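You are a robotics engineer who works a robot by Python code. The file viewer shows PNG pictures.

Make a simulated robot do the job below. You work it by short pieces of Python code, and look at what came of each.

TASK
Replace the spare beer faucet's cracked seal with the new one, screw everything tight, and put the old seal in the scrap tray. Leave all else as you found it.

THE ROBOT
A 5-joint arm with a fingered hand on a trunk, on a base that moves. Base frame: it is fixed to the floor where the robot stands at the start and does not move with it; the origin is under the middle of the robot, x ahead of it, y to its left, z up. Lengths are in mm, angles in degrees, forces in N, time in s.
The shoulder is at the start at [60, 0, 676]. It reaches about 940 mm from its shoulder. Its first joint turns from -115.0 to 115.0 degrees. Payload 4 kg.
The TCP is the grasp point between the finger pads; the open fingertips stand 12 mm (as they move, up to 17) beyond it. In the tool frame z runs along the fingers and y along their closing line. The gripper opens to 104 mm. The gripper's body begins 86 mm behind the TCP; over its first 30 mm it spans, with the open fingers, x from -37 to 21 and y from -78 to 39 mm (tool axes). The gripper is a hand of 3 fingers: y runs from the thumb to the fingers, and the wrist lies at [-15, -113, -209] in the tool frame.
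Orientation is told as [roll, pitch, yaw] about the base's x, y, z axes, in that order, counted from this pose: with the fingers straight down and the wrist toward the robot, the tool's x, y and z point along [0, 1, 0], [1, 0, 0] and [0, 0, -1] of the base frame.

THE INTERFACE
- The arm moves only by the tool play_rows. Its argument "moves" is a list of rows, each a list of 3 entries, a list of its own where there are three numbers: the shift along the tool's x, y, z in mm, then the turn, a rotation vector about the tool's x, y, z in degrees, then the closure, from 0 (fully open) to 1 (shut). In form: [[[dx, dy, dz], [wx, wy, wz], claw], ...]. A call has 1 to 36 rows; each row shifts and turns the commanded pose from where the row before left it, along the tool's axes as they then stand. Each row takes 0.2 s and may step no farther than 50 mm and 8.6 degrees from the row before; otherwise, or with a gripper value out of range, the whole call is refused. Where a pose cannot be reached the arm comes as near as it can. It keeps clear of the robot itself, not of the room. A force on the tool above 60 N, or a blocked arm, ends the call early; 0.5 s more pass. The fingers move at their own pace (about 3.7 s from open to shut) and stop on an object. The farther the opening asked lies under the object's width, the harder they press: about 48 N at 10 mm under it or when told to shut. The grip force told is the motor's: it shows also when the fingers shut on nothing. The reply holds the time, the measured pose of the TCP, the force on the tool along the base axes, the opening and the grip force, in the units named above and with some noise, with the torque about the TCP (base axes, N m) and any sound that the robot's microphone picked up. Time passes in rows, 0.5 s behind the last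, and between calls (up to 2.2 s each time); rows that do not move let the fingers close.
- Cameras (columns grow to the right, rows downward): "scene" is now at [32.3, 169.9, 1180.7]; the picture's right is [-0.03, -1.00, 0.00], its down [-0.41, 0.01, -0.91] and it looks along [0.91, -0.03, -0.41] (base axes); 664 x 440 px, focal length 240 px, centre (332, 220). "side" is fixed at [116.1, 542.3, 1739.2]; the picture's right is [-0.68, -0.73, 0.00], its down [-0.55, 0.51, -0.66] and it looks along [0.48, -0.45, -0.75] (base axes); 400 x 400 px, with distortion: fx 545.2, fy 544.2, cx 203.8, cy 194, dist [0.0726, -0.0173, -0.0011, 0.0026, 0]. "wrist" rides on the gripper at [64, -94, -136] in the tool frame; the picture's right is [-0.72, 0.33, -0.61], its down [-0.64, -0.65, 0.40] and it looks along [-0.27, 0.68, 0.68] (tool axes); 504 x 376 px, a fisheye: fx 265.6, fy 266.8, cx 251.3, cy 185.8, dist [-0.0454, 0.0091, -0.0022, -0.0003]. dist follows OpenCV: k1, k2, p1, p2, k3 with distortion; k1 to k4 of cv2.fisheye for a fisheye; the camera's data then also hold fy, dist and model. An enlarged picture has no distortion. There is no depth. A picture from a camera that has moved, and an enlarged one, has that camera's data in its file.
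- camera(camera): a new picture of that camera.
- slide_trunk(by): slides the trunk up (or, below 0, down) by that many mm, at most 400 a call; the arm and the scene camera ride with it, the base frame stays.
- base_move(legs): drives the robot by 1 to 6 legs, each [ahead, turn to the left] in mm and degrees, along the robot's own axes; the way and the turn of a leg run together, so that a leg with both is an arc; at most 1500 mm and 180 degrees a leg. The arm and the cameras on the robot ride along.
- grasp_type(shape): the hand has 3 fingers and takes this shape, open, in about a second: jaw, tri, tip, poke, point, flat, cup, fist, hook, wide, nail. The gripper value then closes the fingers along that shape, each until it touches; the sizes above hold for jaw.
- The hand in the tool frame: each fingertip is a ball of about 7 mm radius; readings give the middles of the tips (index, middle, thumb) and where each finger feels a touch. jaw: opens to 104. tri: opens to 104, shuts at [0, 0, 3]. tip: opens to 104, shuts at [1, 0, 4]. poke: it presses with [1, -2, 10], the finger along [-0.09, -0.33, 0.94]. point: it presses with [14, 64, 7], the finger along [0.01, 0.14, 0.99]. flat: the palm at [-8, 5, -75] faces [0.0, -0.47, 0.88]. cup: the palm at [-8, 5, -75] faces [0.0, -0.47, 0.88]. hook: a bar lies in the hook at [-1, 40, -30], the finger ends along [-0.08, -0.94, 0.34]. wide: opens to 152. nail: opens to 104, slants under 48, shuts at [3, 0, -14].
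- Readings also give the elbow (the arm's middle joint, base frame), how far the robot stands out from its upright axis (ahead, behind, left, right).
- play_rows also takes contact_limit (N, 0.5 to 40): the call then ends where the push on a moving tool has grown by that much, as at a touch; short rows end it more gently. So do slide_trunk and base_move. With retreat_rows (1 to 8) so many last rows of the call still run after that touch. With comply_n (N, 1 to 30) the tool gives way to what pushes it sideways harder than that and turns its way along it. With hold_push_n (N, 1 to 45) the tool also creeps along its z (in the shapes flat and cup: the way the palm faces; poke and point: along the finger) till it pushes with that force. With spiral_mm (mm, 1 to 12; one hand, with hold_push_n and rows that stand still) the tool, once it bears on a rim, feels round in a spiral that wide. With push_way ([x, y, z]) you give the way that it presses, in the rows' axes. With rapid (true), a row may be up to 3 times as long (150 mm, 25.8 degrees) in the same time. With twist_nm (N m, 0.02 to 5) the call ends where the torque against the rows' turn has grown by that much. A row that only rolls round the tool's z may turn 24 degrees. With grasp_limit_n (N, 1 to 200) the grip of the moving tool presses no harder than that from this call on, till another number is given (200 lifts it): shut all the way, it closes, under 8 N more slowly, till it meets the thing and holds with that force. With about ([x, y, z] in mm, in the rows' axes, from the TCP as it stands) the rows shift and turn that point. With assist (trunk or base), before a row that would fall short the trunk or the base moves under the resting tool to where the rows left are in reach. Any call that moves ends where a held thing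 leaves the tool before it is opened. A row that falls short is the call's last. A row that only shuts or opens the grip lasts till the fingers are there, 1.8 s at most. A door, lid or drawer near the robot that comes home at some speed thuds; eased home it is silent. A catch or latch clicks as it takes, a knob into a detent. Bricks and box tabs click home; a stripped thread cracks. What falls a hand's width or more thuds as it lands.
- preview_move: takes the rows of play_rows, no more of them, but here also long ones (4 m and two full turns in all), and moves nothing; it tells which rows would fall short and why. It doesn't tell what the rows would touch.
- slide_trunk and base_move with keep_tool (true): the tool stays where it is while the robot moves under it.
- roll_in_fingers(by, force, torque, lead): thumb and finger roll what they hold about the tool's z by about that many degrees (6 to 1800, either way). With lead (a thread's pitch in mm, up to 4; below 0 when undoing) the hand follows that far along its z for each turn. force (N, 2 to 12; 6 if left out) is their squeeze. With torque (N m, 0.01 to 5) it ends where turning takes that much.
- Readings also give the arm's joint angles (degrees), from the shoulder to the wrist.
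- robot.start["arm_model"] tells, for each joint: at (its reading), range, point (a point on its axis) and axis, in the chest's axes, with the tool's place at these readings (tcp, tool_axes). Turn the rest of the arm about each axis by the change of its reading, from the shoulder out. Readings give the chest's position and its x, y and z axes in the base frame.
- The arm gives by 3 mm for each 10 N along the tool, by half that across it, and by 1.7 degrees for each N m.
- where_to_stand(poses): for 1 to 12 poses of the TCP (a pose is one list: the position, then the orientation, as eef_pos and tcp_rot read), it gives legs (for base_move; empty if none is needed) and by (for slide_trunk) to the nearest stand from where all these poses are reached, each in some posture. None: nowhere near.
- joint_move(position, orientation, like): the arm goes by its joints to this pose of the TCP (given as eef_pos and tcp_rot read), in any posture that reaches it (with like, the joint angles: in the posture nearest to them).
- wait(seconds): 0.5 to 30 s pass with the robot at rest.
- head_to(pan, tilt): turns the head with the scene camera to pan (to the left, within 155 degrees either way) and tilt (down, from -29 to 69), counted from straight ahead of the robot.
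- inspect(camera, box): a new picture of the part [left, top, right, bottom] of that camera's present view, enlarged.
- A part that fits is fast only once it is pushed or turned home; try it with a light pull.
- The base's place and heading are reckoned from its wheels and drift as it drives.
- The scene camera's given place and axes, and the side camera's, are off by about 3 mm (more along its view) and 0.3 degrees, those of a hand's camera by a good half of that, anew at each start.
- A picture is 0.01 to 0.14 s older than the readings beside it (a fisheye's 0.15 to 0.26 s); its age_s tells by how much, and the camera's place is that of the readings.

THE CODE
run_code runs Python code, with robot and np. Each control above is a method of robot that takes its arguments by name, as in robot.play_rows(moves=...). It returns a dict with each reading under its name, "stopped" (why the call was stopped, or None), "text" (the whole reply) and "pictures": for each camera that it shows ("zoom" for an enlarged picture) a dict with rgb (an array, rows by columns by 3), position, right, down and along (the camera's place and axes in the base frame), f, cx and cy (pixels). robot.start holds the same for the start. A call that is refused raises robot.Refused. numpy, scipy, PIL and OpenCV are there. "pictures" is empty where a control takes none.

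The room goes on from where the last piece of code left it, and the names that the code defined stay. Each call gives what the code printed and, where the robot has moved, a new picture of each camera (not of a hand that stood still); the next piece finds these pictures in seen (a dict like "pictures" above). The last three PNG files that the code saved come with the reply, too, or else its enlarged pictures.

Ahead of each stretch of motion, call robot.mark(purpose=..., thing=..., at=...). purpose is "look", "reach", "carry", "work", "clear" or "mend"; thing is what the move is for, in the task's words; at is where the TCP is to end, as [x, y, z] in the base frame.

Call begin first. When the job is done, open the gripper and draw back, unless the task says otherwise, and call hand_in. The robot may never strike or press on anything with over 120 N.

Request:
begin()

```text
The code runs in /workdir/runs/start0.
time: 0.0
eef_pos: [134.9, 274.3, 1203.6]
tcp_rot: [3.5, -28.6, 68.1]
ft_force: [-0.3, -0.4, -0.1]
wrist_torque: [-0.01, 0.0, 0.0]
grip_width: 103.7
finger_force: 0.0
shape: jaw
fingertips: [[6.2, 58.1, 3.3], [-10.4, 58.8, 3.8], [-0.5, -59.0, 2.4]]
joint angles: [-71.1, -17.8, 0.0, 48.9, 0.0, 83.3, 3.4]
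elbow: [38.0, -64.3, 1012.2]
trunk travel left (down, up): [-189.0, 801.0]
robot x, y, heading: [-0.5, 0.3, -0.1]
stands out: [286.0, 286.0, 337.0, 326.0]
chest position: [0.5, -0.8, 677.4]
chest axes: [[1.0, 0.0, 0.0], [0.0, 1.0, -0.0001], [0.0, 0.0001, 1.0]]
head pan, tilt: [-1.9, 24.2]
at 0 s; pictures: scene, wrist, side
```

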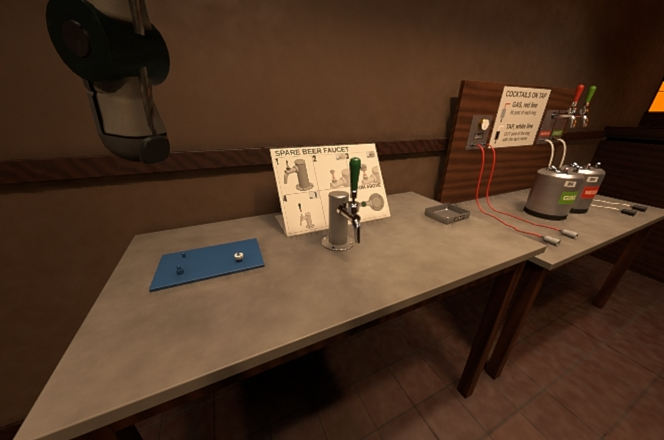

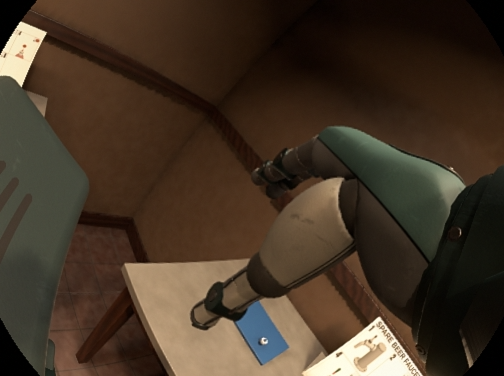

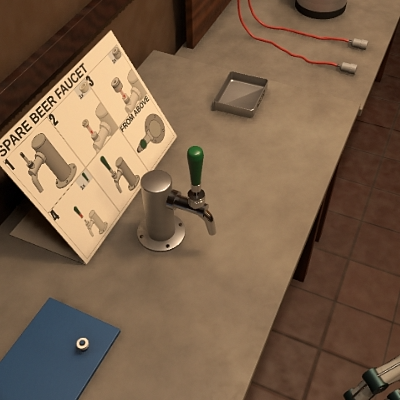

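```python
from PIL import Image
import json
def save(p,name):
    Image.fromarray(p['rgb']).save(name)
print({k:v for k,v in robot.start.items() if k not in('pictures','text')})
r=robot.inspect(camera='scene',box=[265,135,400,245]); z1=r['pictures']['zoom']; save(z1,'a.png'); print(r['text'], z1['rgb'].shape)
r=robot.inspect(camera='side',box=[0,20,200,270]); z2=r['pictures']['zoom']; save(z2,'b.png')
r=robot.inspect(camera='side',box=[125,135,235,260]); z3=r['pictures']['zoom']; save(z3,'c.png')
```

```text
{'stopped': None, 'time': 0.0, 'eef_pos': [134.9, 274.3, 1203.6], 'tcp_rot': [3.5, -28.6, 68.1], 'ft_force': [-0.3, -0.4, -0.1], 'wrist_torque': [-0.01, 0.0, 0.0], 'grip_width': 103.7, 'finger_force': 0.0, 'shape': 'jaw', 'fingertips': [[6.2, 58.1, 3.3], [-10.4, 58.8, 3.8], [-0.5, -59.0, 2.4]], 'joint angles': [-71.1, -17.8, 0.0, 48.9, 0.0, 83.3, 3.4], 'elbow': [38.0, -64.3, 1012.2], 'trunk travel left (down, up)': [-189.0, 801.0], 'robot x, y, heading': [-0.5, 0.3, -0.1], 'stands out': [286.0, 286.0, 337.0, 326.0], 'chest position': [0.5, -0.8, 677.4], 'chest axes': [[1.0, 0.0, 0.0], [0.0, 1.0, -0.0001], [0.0, 0.0001, 1.0]], 'head pan, tilt': [-1.9, 24.2], 'arm_model': {'at': [-71.14, -17.76, 0.0, 48.92, 0.0, 83.3, 3.36], 'range': [[-112.0, 112.0], [-18.0, 155.0], [0.0, 0.0], [2.0, 147.0], [0.0, 0.0], [-115.0, 115.0], [-172.0, 172.0]], 'point': [[60.0, 0.0, -99.9], [60.0, -0.1, 0.1], [50.0, -29.5, 97.0], [38.1, -64.4, 334.7], [46.7, -39.1, 451.1], [87.0, 79.0, 657.5], [107.6, 139.3, 628.5]], 'axis': [[0.0, 0.0001, -1.0], [-0.9463, 0.3232, 0.0], [0.0, 0.0, 0.0], [-0.9463, 0.3232, 0.0], [0.0, 0.0, 0.0], [-0.9463, 0.3232, 0.0], [0.2942, 0.8614, -0.414]], 'slides': [False, False, False, False, False, False, False], 'tcp': [135.5, 273.8, 528.8], 'tool_axes': [[-0.9368,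 0.3456, 0.0534], [0.3281, 0.8156, 0.4766], [0.1211, 0.464, -0.8775]]}}
4.00 times; it has an f, cx and cy of its own (440, 664, 3)
at 0 s; pictures: a.png, b.png, c.png
```

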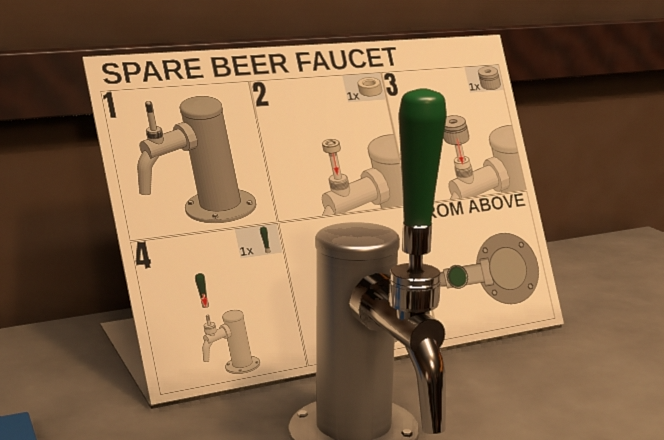

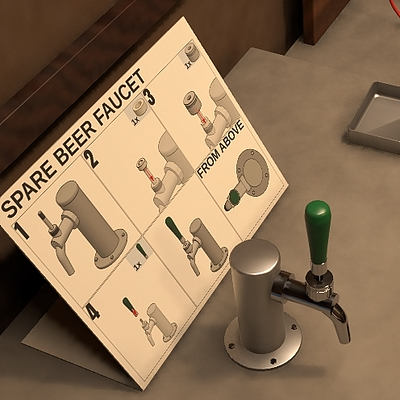

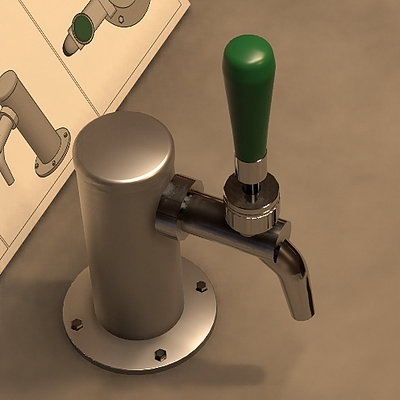

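```python
def zoom(cam,box,name=None):
    r=robot.inspect(camera=cam,box=box); z=r['pictures']['zoom']
    if name: save(z,name)
    return z
za=zoom('scene',[270,150,330,195],'a.png')
zb=zoom('scene',[315,145,385,195],'b.png')
zc=zoom('scene',[145,228,270,298],'c.png')
print({k:v for k,v in zc.items() if k!='rgb'})
```

```text
{'position': array([  32.3,  169.9, 1180.7]), 'right': array([-3.370e-02, -9.994e-01,  1.000e-04]), 'down': array([-0.41  ,  0.0138, -0.912 ]), 'along': array([ 0.9115, -0.0308, -0.4102]), 'f': 1272.1, 'cx': 993.3, 'cy': -8.4, 'age_s': 0.04}
at 0 s; pictures: a.png, b.png, c.png
```

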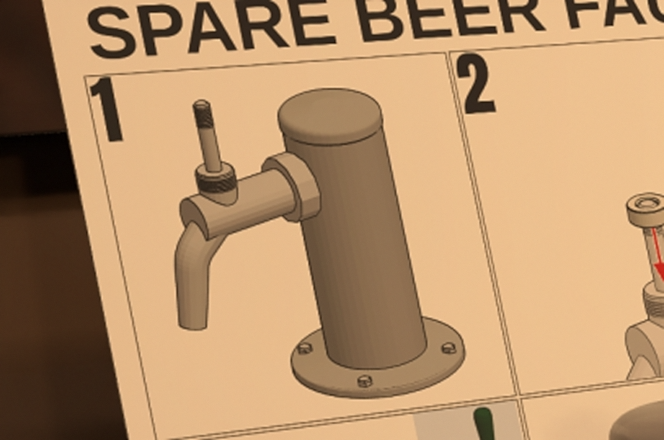

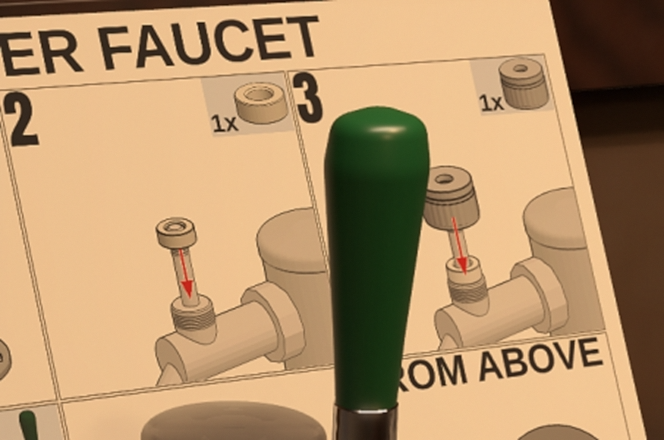

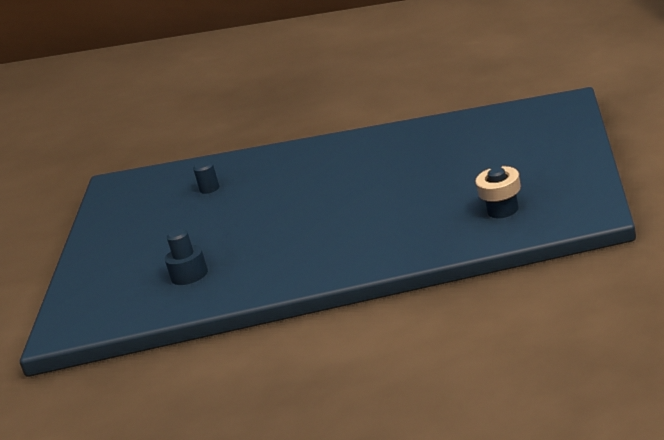

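```python
zd=zoom('side',[65,40,145,160],'d.png')
ze=zoom('side',[50,312,116,378],'e.png')
zf=zoom('side',[163,162,230,229],'f.png')
```

```text
at 0 s; pictures: d.png, e.png, f.png
```

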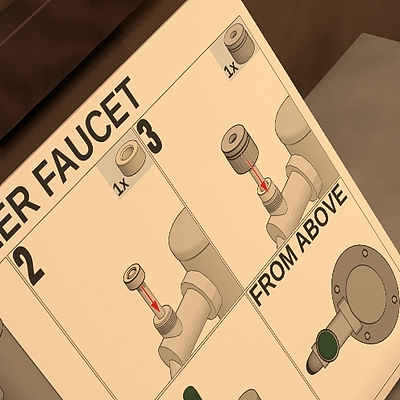

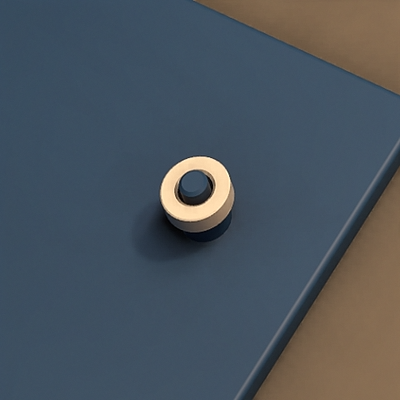

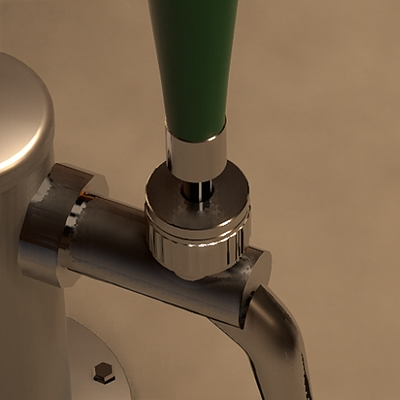

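```python
import cv2
from scipy.spatial.transform import Rotation as Rot
def ray(p,u,v):
    if 'dist' in p and p['dist'] is not None:
        K=np.array([[p['f'],0,p['cx']],[0,p.get('fy',p['f']),p['cy']],[0,0,1.]])
        pt=np.array([[[u,v]]],float)
        if 'fish' in str(p.get('model')): n=cv2.fisheye.undistortPoints(pt,K,np.array(p['dist'],float))[0,0]
        else: n=cv2.undistortPoints(pt,K,np.array(p['dist'],float))[0,0]
    else: n=[(u-p['cx'])/p['f'],(v-p['cy'])/p['f']]
    d=np.array(p['along'])+n[0]*np.array(p['right'])+n[1]*np.array(p['down'])
    return np.array(p['position'],float),d/np.linalg.norm(d)
def proj(p,X):
    d=np.array(X,float)-p['position']
    return np.stack([p['cx']+p['f']*(d@p['right'])/(d@p['along']),p['cy']+p['f']*(d@p['down'])/(d@p['along'])],-1)
def tri(*rays):
    A=np.zeros((3,3));b=np.zeros(3)
    for o,d in rays:
        M=np.eye(3)-np.outer(d,d);A+=M;b+=M@o
    X=np.linalg.solve(A,b)
    return X.round(1),[round(float(np.linalg.norm(np.cross(X-o,d))),1) for o,d in rays]
def onz(p,u,v,z):
    o,d=ray(p,u,v); return (o+d*(z-o[2])/d[2]).round(1)
def big(p,name,s=2,crop=None):
    im=Image.fromarray(p['rgb'])
    if crop: im=im.crop(crop)
    im.resize((int(im.width*s),int(im.height*s)),Image.LANCZOS).save(name)
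s1=zoom('scene',[300,150,410,223]); big(s1,'a.png')
s2=zoom('scene',[295,185,405,258]); big(s2,'b.png')
d1=zoom('side',[162,142,229,209]); big(d1,'c.png')
for p in (s1,s2,d1): print(p['f'],p['cx'],p['cy'])
```

```text
1443.4 193.4 421.9
1443.4 223.5 211.0
3251.5 249.3 310.1
at 0 s; pictures: a.png, b.png, c.png
```

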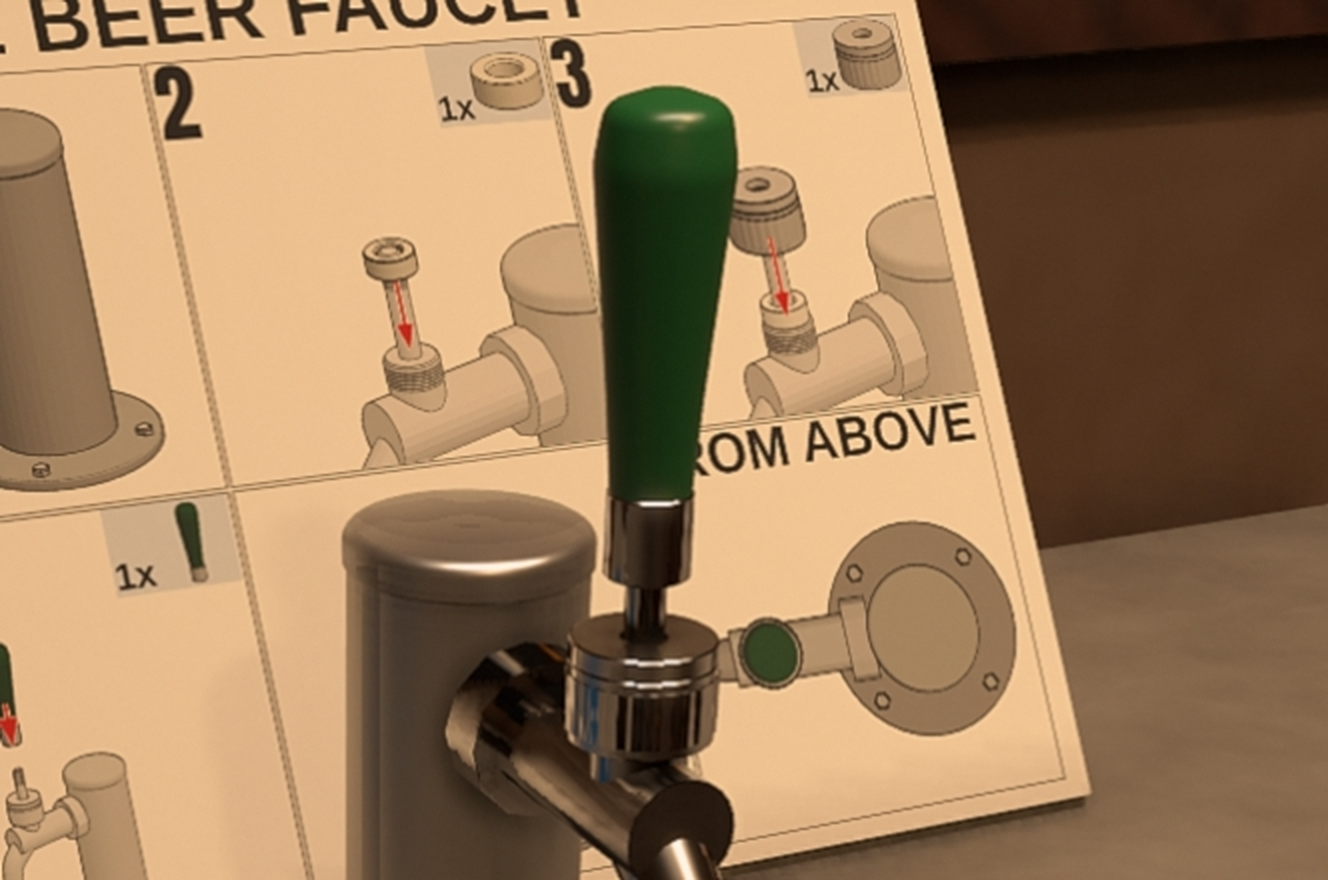

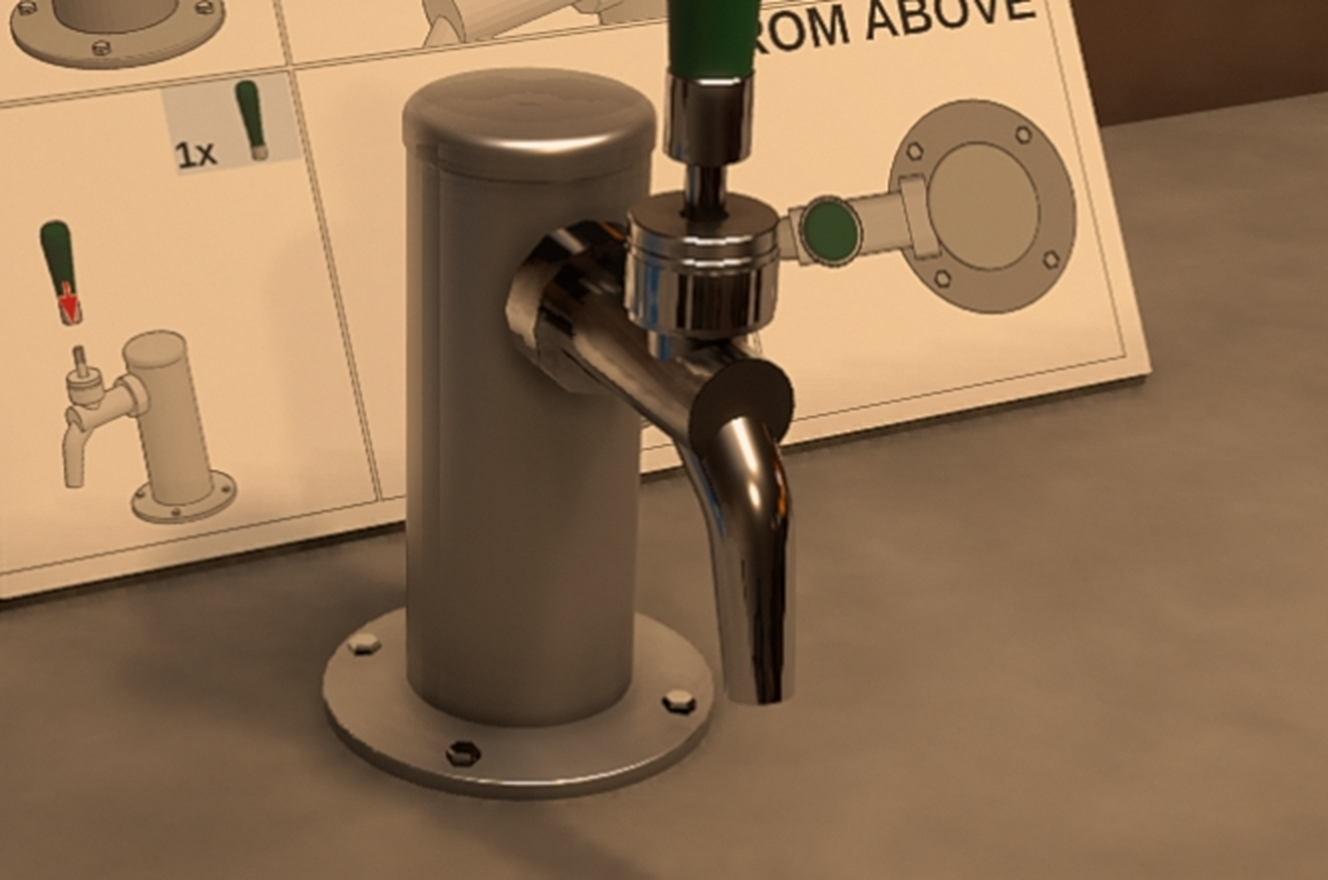

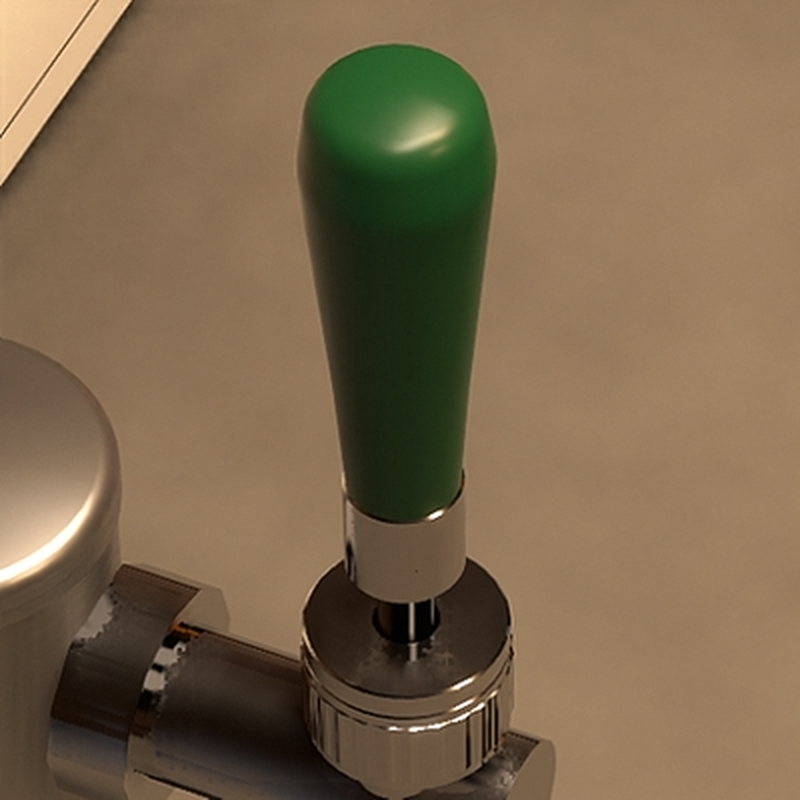

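```python
print('bonnet top',tri(ray(s1,643/2,637/2),ray(d1,407/2,620/2)))
print('ferrule top',tri(ray(s1,651/2,490/2),ray(d1,403.5/2,478/2)))
print('handle top',tri(ray(s1,668/2,98/2),ray(d1,396/2,98/2)))
print('bolt',tri(ray(s2,463/2,749/2),ray(z3,160,354)), tri(ray(s2,678/2,697/2),ray(z3,202,285)), tri(ray(s2,363/2,641/2),ray(z3,77,323)))
print('tower top',tri(ray(s2,531/2,100/2),ray(z3,124,147)))
s3=zoom('scene',[160,225,270,298]); big(s3,'a.png')
print('seal top',tri(ray(zc,498,176),ray(ze,195.5,188)))
s4=zoom('scene',[395,175,505,248]); big(s4,'b.png')
d2=zoom('side',[205,60,275,130]); big(d2,'c.png')
```

```text
bonnet top (array([623.2,  93.5, 963.8]), [0.6, 0.6])
ferrule top (array([623.7,  93.2, 996.8]), [0.3, 0.3])
handle top (array([ 623.7,   93.1, 1078.9]), [0.0, 0.0])
bolt (array([658.5, 144.3, 809.2]), [0.5, 0.5]) (array([682.4,  87.3, 809.8]), [1.0, 1.0]) (array([714.7, 168.9, 810. ]), [0.6, 0.6])
tower top (array([699.4, 127.3, 965.3]), [0.3, 0.3])
seal top (array([586.3, 401. , 833.1]), [0.4, 0.4])
at 0 s; pictures: a.png, b.png, c.png
```

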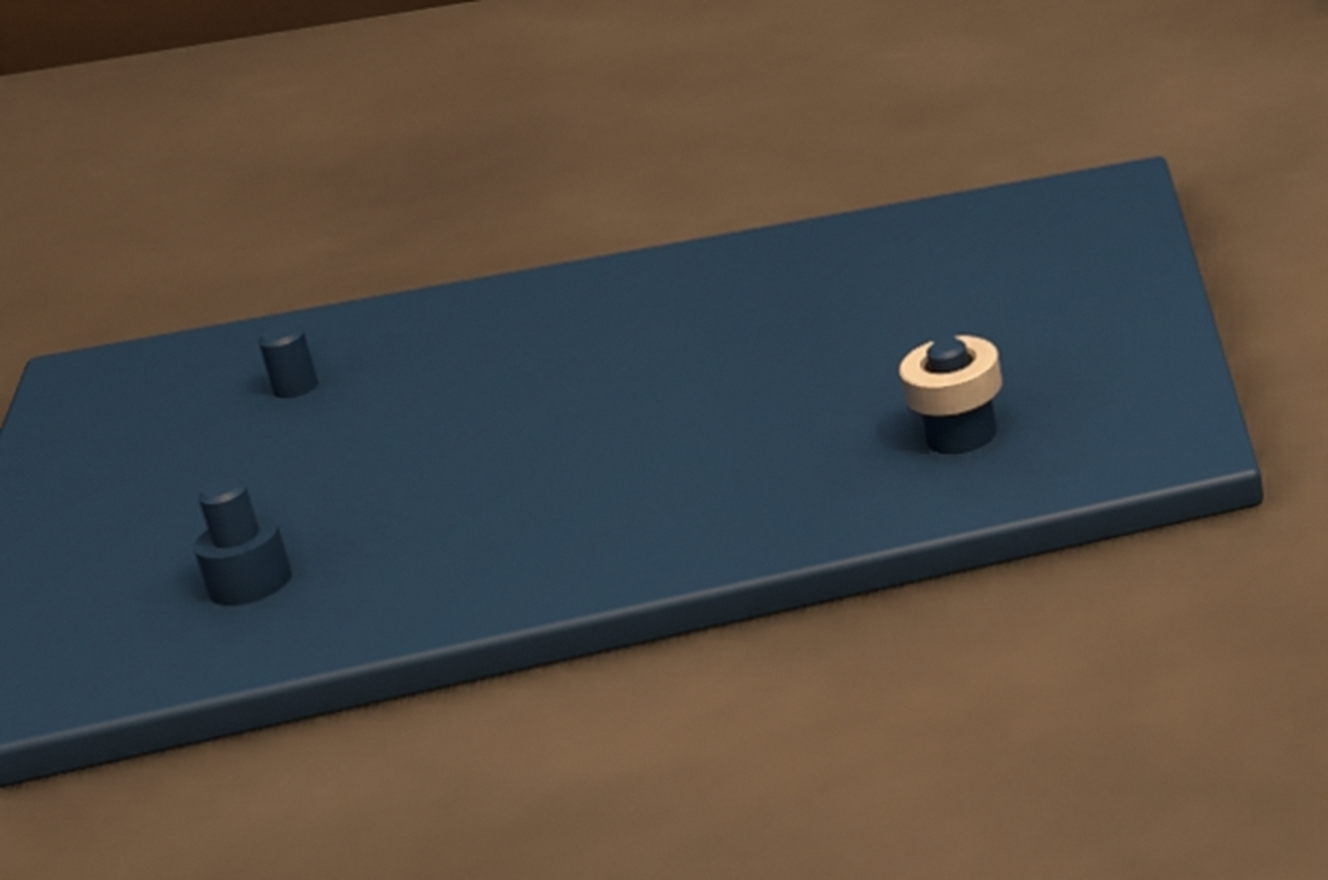

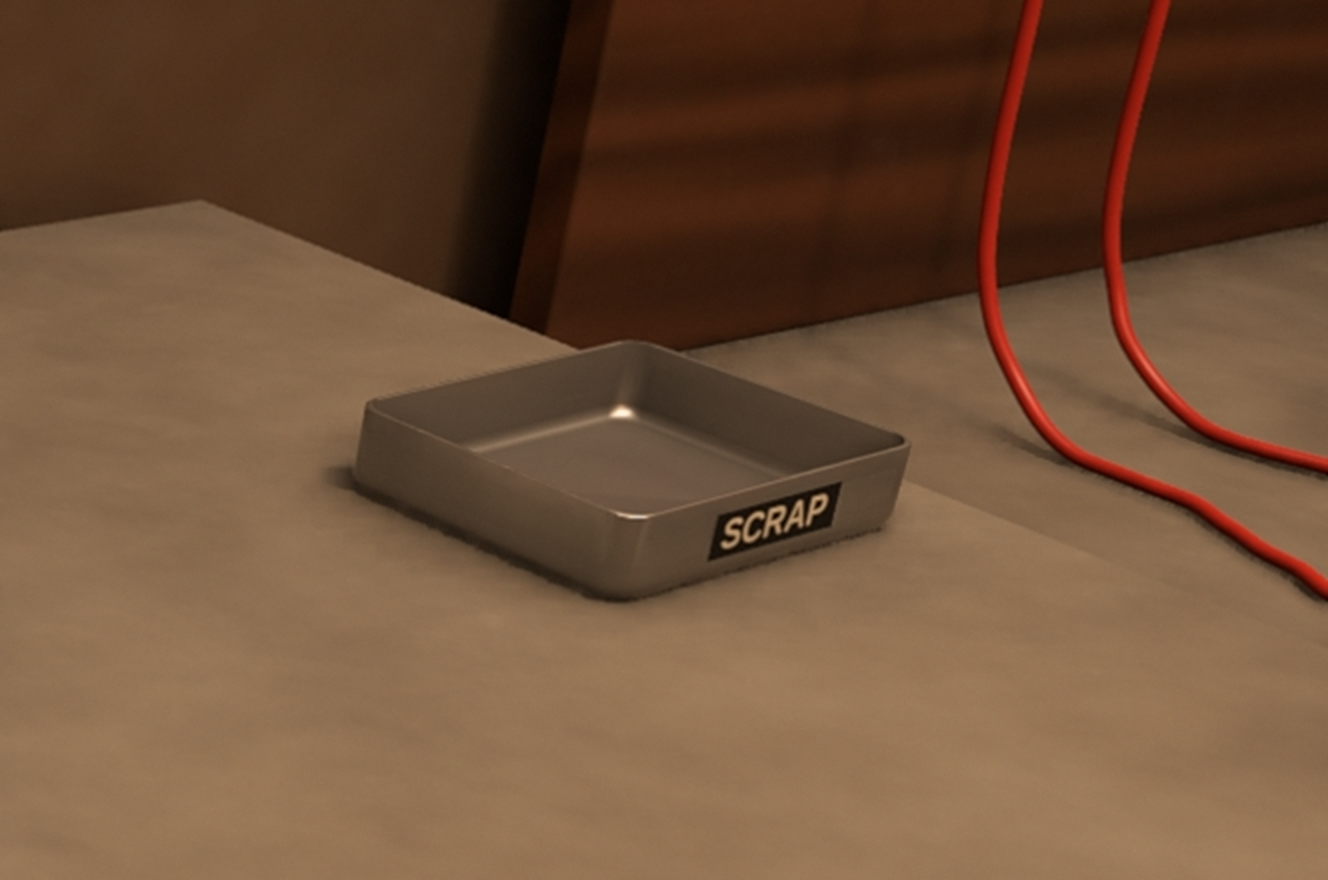

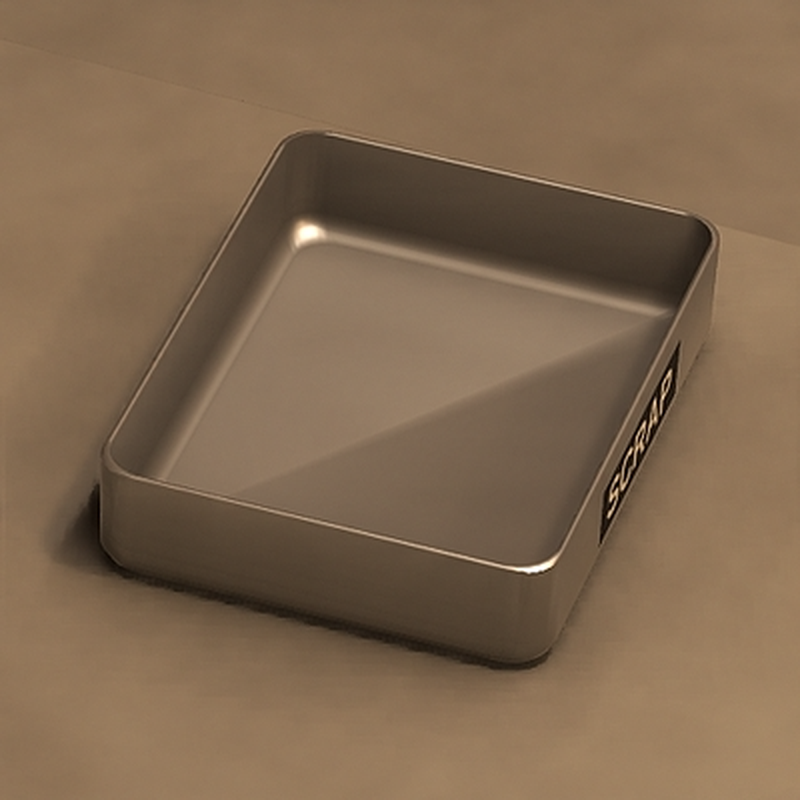

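```python
S0=robot.start['pictures']['scene']; D0=robot.start['pictures']['side']
tr=[tri(ray(s4,a/2,b/2),ray(d2,c/2,d/2)) for a,b,c,d in [(630,517,545,568),(366,404,105,462),(630,340,300,132),(910,440,716,222)]]
print(tr, np.mean([t[0] for t in tr],0))
print('mat corners',tri(ray(s3,1163/2,156/2),ray(D0,50,297.5)),tri(ray(s3,1258/2,469/2),ray(D0,121,329)))
for z in (805,808,810):
    print(z,'peg1 base',onz(s3,293/2,381/2,z),'peg2 base',onz(s3,249/2,575/2,z),'peg3 base',onz(s3,961/2,430/2,z))
print('table edge',[onz(S0,u,v,800) for u,v in [(30,436),(300,335),(547,246),(135,236),(413,192)]])
print('card',tri(ray(S0,270,149),ray(D0,-8,152)),tri(ray(S0,374,143),ray(D0,110,30)),tri(ray(S0,390,215),ray(D0,177,141)),tri(ray(S0,288,236),ray(D0,85,263)))
def dia(p,u1,u2,v,X):
    return abs(u2-u1)/p['f']*((np.array(X)-p['position'])@p['along'])
print('handle dia',dia(d1,297/2,496/2,0,[623,93,1065]),'ferrule',dia(d1,342/2,466/2,0,[623,93,995]),'bonnet',dia(d1,301/2,514/2,0,[623,93,960]),'lever',dia(d1,379/2,436/2,0,[623,93,970]),'hole',dia(d1,373/2,441/2,0,[623,93,964]))
print('seal',dia(ze,160,232,0,[586,401,833]),dia(ze,175,216,0,[586,401,833]),dia(ze,179,211,0,[586,401,833]))
print(robot.where_to_stand(poses=[[623,93,1130,0,0,0],[623,93,945,0,0,0],[586,401,828,0,0,30],[520,520,828,0,0,45],[610,560,900,0,0,45],[800,-290,815,0,0,-20]]))
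```

```text
[(array([ 827.4, -284.1,  825.8]), [1.7, 1.7]), (array([ 921.1, -238.1,  826.3]), [0.7, 0.7]), (array([ 978.6, -356.3,  826.9]), [1.6, 1.6]), (array([ 888.7, -406.7,  824.5]), [1.5, 1.5])] [ 903.95  -321.3    825.875]
mat corners (array([717.4, 389.9, 812.7]), [0.4, 0.4]) (array([569.8, 331.1, 814.1]), [0.4, 0.4])
805 peg1 base [626.7 571.8 805. ] peg2 base [550.5 541.4 805. ] peg3 base [600.7 407.2 805. ]
808 peg1 base [622.  568.6 808. ] peg2 base [546.3 538.5 808. ] peg3 base [596.1 405.3 808. ]
810 peg1 base [618.8 566.5 810. ] peg2 base [543.6 536.5 810. ] peg3 base [593.1 404.1 810. ]
table edge [array([212.7, 553.4, 800. ]), array([355.1, 219. , 800. ]), array([ 658. , -522.9,  800. ]), array([769. , 809.9, 800. ]), array([1221.3, -294.7,  800. ])]
card (array([ 866.7,  349. , 1068.8]), [0.2, 0.2]) (array([1042.2,  -33.6, 1065.9]), [1.7, 1.7]) (array([884.7, -81.9, 812.8]), [4.2, 4.2]) (array([743.6, 293.1, 804. ]), [0.4, 0.4])
handle dia 29.172280911886823 ferrule 19.182783410733506 bonnet 33.814306164847 lever 8.98289698754421 hole 10.763681937567275
seal 21.081056558783683 12.004490540418486 9.369358470570527
{'stopped': None, 'text': 'legs: None\nby: None', 'legs': None, 'by': None, 'pictures': {}}
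at 0 s; pictures: scene, wrist, side
```

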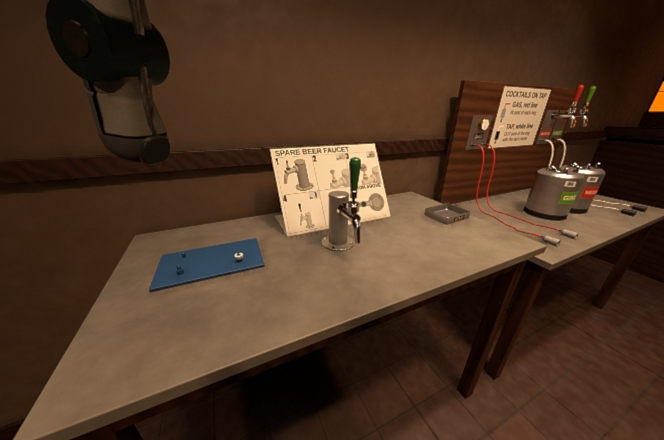

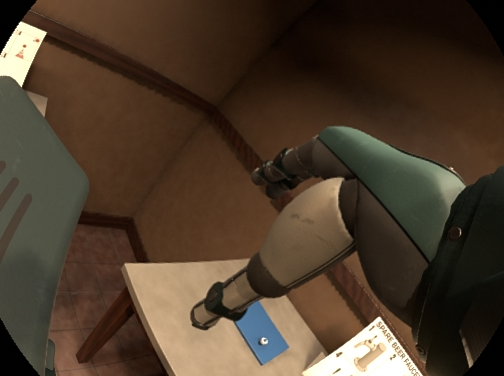

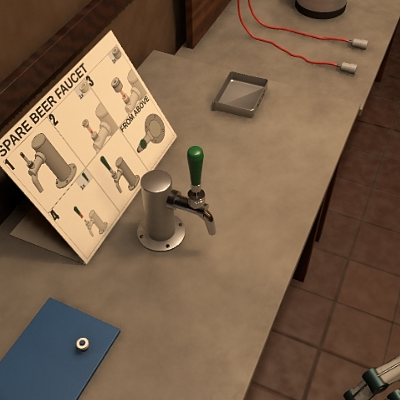

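```python
from scipy.optimize import least_squares
AM=robot.start['arm_model']
R0=np.array([[0,1,0],[1,0,0],[0,0,-1.]]).T
def R_of(rpy): return Rot.from_euler('xyz',rpy,degrees=True).as_matrix()@R0
def rpy_of(R): return Rot.from_matrix(R@R0.T).as_euler('xyz',degrees=True)
def fk(q):
    p=np.array(AM['tcp'],float);R=np.array(AM['tool_axes']).T
    for i in range(6,-1,-1):
        a=np.array(AM['axis'][i])
        if np.linalg.norm(a)<.5: continue
        M=Rot.from_rotvec(a/np.linalg.norm(a)*np.radians(q[i]-AM['at'][i])).as_matrix()
        c=np.array(AM['point'][i]);p=c+M@(p-c);R=M@R
    return p,R
for q in ([0,20,0,80,0,43,0],[-30,20,0,80,0,43,0]):
    p,R=fk(q);print(p,rpy_of(R))
def ik(P,chest,CA=np.eye(3),tilt=0,zdir=None):
    Pl=CA.T@(np.array(P,float)-chest)
    az=np.arctan2(Pl[1],Pl[0]-60);t=np.radians(tilt)
    zd=np.array([np.sin(t)*np.cos(az),np.sin(t)*np.sin(az),-np.cos(t)]) if zdir is None else CA.T@zdir
    def f(x):
        p,R=fk([x[0],x[1],0,x[2],0,x[3],x[4]]);return np.r_[p-Pl,300*(R[:,2]-zd)]
    s=least_squares(f,[-np.degrees(az),20,80,43,0],bounds=([-112,-18,2,-115,-172],[112,155,147,115,172]))
    x=s.x;p,R=fk([x[0],x[1],0,x[2],0,x[3],x[4]])
    return x,CA@R,np.linalg.norm(s.fun)
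pts={'hup':([623,93,1120],0),'bon':([623,93,952],0),'seal':([586,401,832],0),'p1':([615,564,950],0),'p2':([540,534,830],0),'tray':([895,-315,815],15)}
for ch in ([90,0,950],[100,0,900],[90,0,1000]):
    print(ch)
    for k,(P,t) in pts.items():
        x,R,e=ik(P,np.array(ch),tilt=t);print('  ',k,x.round(1),rpy_of(R).round(1),round(e,1))
big(seen['wrist'],'a.png')
print({k:v for k,v in seen['wrist'].items() if k!='rgb'})
```

```text
[680.31247444  15.0253315   72.20455215] [ 7.91977989e-03  1.40762274e-03 -1.96089465e-05]
[589.68509021 323.1662487   72.23536624] [ 7.15216298e-03 -1.45716648e-03  2.99999802e+01]
[90, 0, 950]
   hup [-9.3 -4.  93.9 53.1 -0. ] [-0.  -0.   9.4] 0.0
   bon [ -9.3  -0.3 117.4  25.9  -0. ] [-0.  -0.   9.4] 0.0
   seal [-41.2  25.9 103.8  13.3  -0. ] [-0.  -0.  41.2] 0.0
   p1 [-49.3  43.6  54.2  45.2  -0. ] [-0.  -0.  49.3] 0.0
   p2 [-52.6  36.2  87.   19.8  -0. ] [-0.  -0.  52.6] 0.0
   tray [24.  57.6 56.8 13.6  0.5] [  0.4 -15.  -24.4] 0.0
[100, 0, 900]
   hup [-9.5 -4.1 85.8 61.3 -0. ] [-0.  -0.   9.5] 0.0
   bon [ -9.5  -4.4 113.4  34.   -0. ] [-0.  -0.   9.5] 0.0
   seal [-41.8  20.6 102.7  19.7  -0. ] [-0.  -0.  41.8] 0.0
   p1 [-49.9  42.3  48.3  52.3  -0. ] [-0.  -0.  49.9] 0.0
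   p2 [-53.2  31.6  85.8  25.6  -0. ] [-0.  -0.  53.3] 0.0
   tray [24.3 52.2 58.6 17.2  0.5] [  0.4 -15.  -24.7] 0.0
[90, 0, 1000]
   hup [ -9.3  -4.3 102.2  45.   -0. ] [-0.  -0.   9.4] 0.0
   bon [ -9.3   3.5 122.   17.5  -0. ] [-0.  -0.   9.4] 0.0
   seal [-41.2  31.  105.3   6.7  -0. ] [-0.  -0.  41.2] 0.0
   p1 [-49.3  44.7  60.3  38.   -0. ] [-0.  -0.  49.3] 0.0
   p2 [-52.6  40.5  88.6  13.9  -0. ] [-0.  -0.  52.6] 0.0
   tray [24.  61.8 57.2  8.9  0.5] [  0.4 -15.  -24.4] 0.0
{'position': array([  27.6,  156.2, 1281.8]), 'right': array([ 0.7063, -0.2686,  0.655 ]), 'down': array([ 0.434 , -0.5665, -0.7004]), 'along': array([ 0.5592,  0.7791, -0.2835]), 'f': 265.6, 'cx': 251.3, 'cy': 185.8, 'fy': 266.8, 'dist': array([-0.0454,  0.0091, -0.0022, -0.0003]), 'model': 'fisheye', 'age_s': 0.253}
at 0 s; pictures: a.png
```

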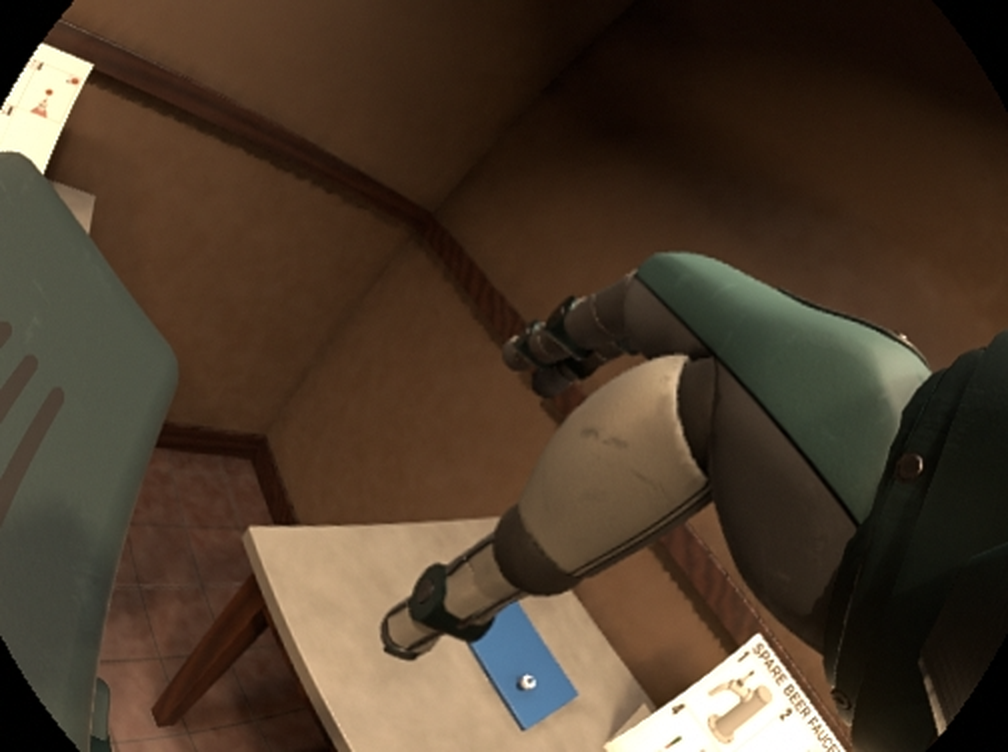

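```python
robot.mark(purpose='reach',thing='faucet handle',at=[225,274,1454])
r=robot.slide_trunk(by=250);print(r['text'])
r=robot.base_move(legs=[[90,0]]);print(r['text'])
last=r
```

```text
time: 3.6
eef_pos: [136.6, 273.1, 1454.1]
tcp_rot: [3.5, -28.6, 68.1]
ft_force: [-0.1, -0.1, -0.5]
wrist_torque: [-0.01, 0.0, -0.01]
grip_width: 103.5
finger_force: 0.0
shape: jaw
fingertips: [[6.2, 58.1, 3.3], [-10.4, 58.8, 3.8], [-0.5, -59.0, 2.4]]
joint angles: [-71.1, -17.9, 0.0, 49.2, 0.0, 83.2, 3.4]
elbow: [37.6, -63.3, 1262.0]
trunk travel left (down, up): [-439.0, 551.0]
robot x, y, heading: [-0.5, 0.3, -0.1]
stands out: [286.0, 286.0, 337.0, 326.0]
chest position: [-0.9, 0.9, 926.2]
chest axes: [[1.0, 0.0, 0.0], [0.0, 1.0, -0.0001], [0.0, 0.0001, 1.0]]
head pan, tilt: [-1.9, 24.2]
time: 5.1
eef_pos: [225.1, 274.0, 1455.1]
tcp_rot: [3.5, -28.6, 68.1]
ft_force: [-0.2, -0.3, 0.9]
wrist_torque: [0.0, -0.01, -0.02]
grip_width: 103.5
finger_force: 0.0
shape: jaw
fingertips: [[6.2, 58.1, 3.3], [-10.4, 58.8, 3.8], [-0.5, -59.0, 2.4]]
joint angles: [-71.1, -17.9, 0.0, 49.1, 0.0, 83.2, 3.4]
elbow: [129.9, -65.7, 1259.6]
trunk travel left (down, up): [-439.0, 551.0]
robot x, y, heading: [91.9, -0.9, 0.2]
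stands out: [286.0, 286.0, 337.0, 326.0]
chest position: [91.0, 1.5, 926.0]
chest axes: [[1.0, 0.0005, 0.0002], [-0.0005, 1.0, -0.0001], [-0.0002, 0.0001, 1.0]]
head pan, tilt: [-1.9, 24.2]
at 5 s; pictures: scene, wrist, side
```

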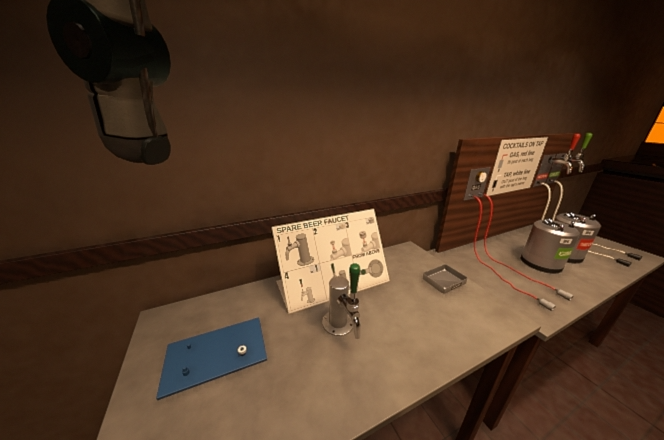

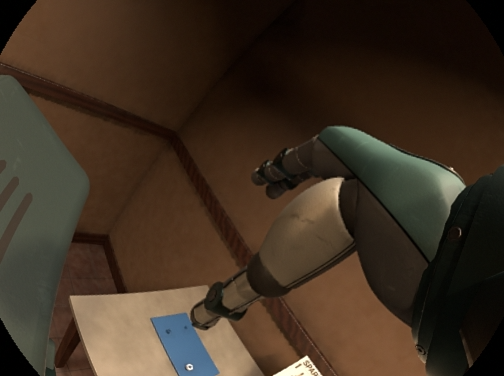

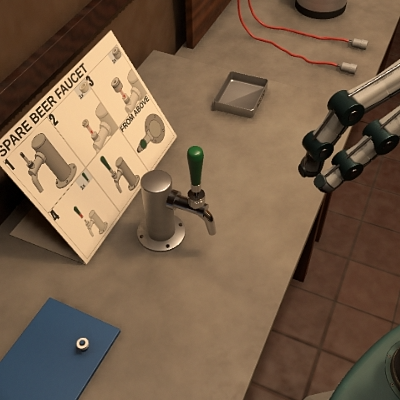

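```python
t1=zoom('scene',[300,258,410,331]); big(t1,'a.png')
t3=zoom('scene',[162,316,272,389]); big(t3,'b.png')
print({k:v for k,v in t1.items() if k!='rgb'})
print(2*proj(t1,[623.2,93.5,963.8]),2*proj(t1,[623.7,93.1,1078.9]),2*proj(t3,[586.3,401,833.1]))
print({k:v for k,v in seen['side'].items() if k!='rgb'})
d3=zoom('side',[290,135,357,202]); big(d3,'c.png')
Rr=R_of(last['tcp_rot'])
for f in last['fingertips']: print(2*proj(d3,np.array(last['eef_pos'])+Rr@f))
```

```text
{'position': array([ 122.8,  169.8, 1430.7]), 'right': array([-3.320e-02, -9.994e-01,  1.000e-04]), 'down': array([-0.4098,  0.0136, -0.9121]), 'along': array([ 0.9116, -0.0303, -0.41  ]), 'f': 1443.4, 'cx': 193.4, 'cy': -229.0, 'age_s': 0.044}
[651.51028936 518.13737315] [673.90386759  90.30139722] [973.06047856 408.58974815]
{'position': array([ 116.1,  542.3, 1739.2]), 'right': array([-0.6791, -0.7341,  0.    ]), 'down': array([-0.5528,  0.5113, -0.658 ]), 'along': array([ 0.4831, -0.4468, -0.753 ]), 'f': 545.2, 'cx': 203.8, 'cy': 194.0, 'fy': 544.2, 'dist': array([ 0.0726, -0.0173, -0.0011,  0.0026,  0.    ]), 'model': 'radial', 'age_s': 0.038}
[392.48775176 545.06821087]
[222.11134368 358.07702584]
[1610.69339266  636.91351477]
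at 5 s; pictures: a.png, b.png, c.png
```

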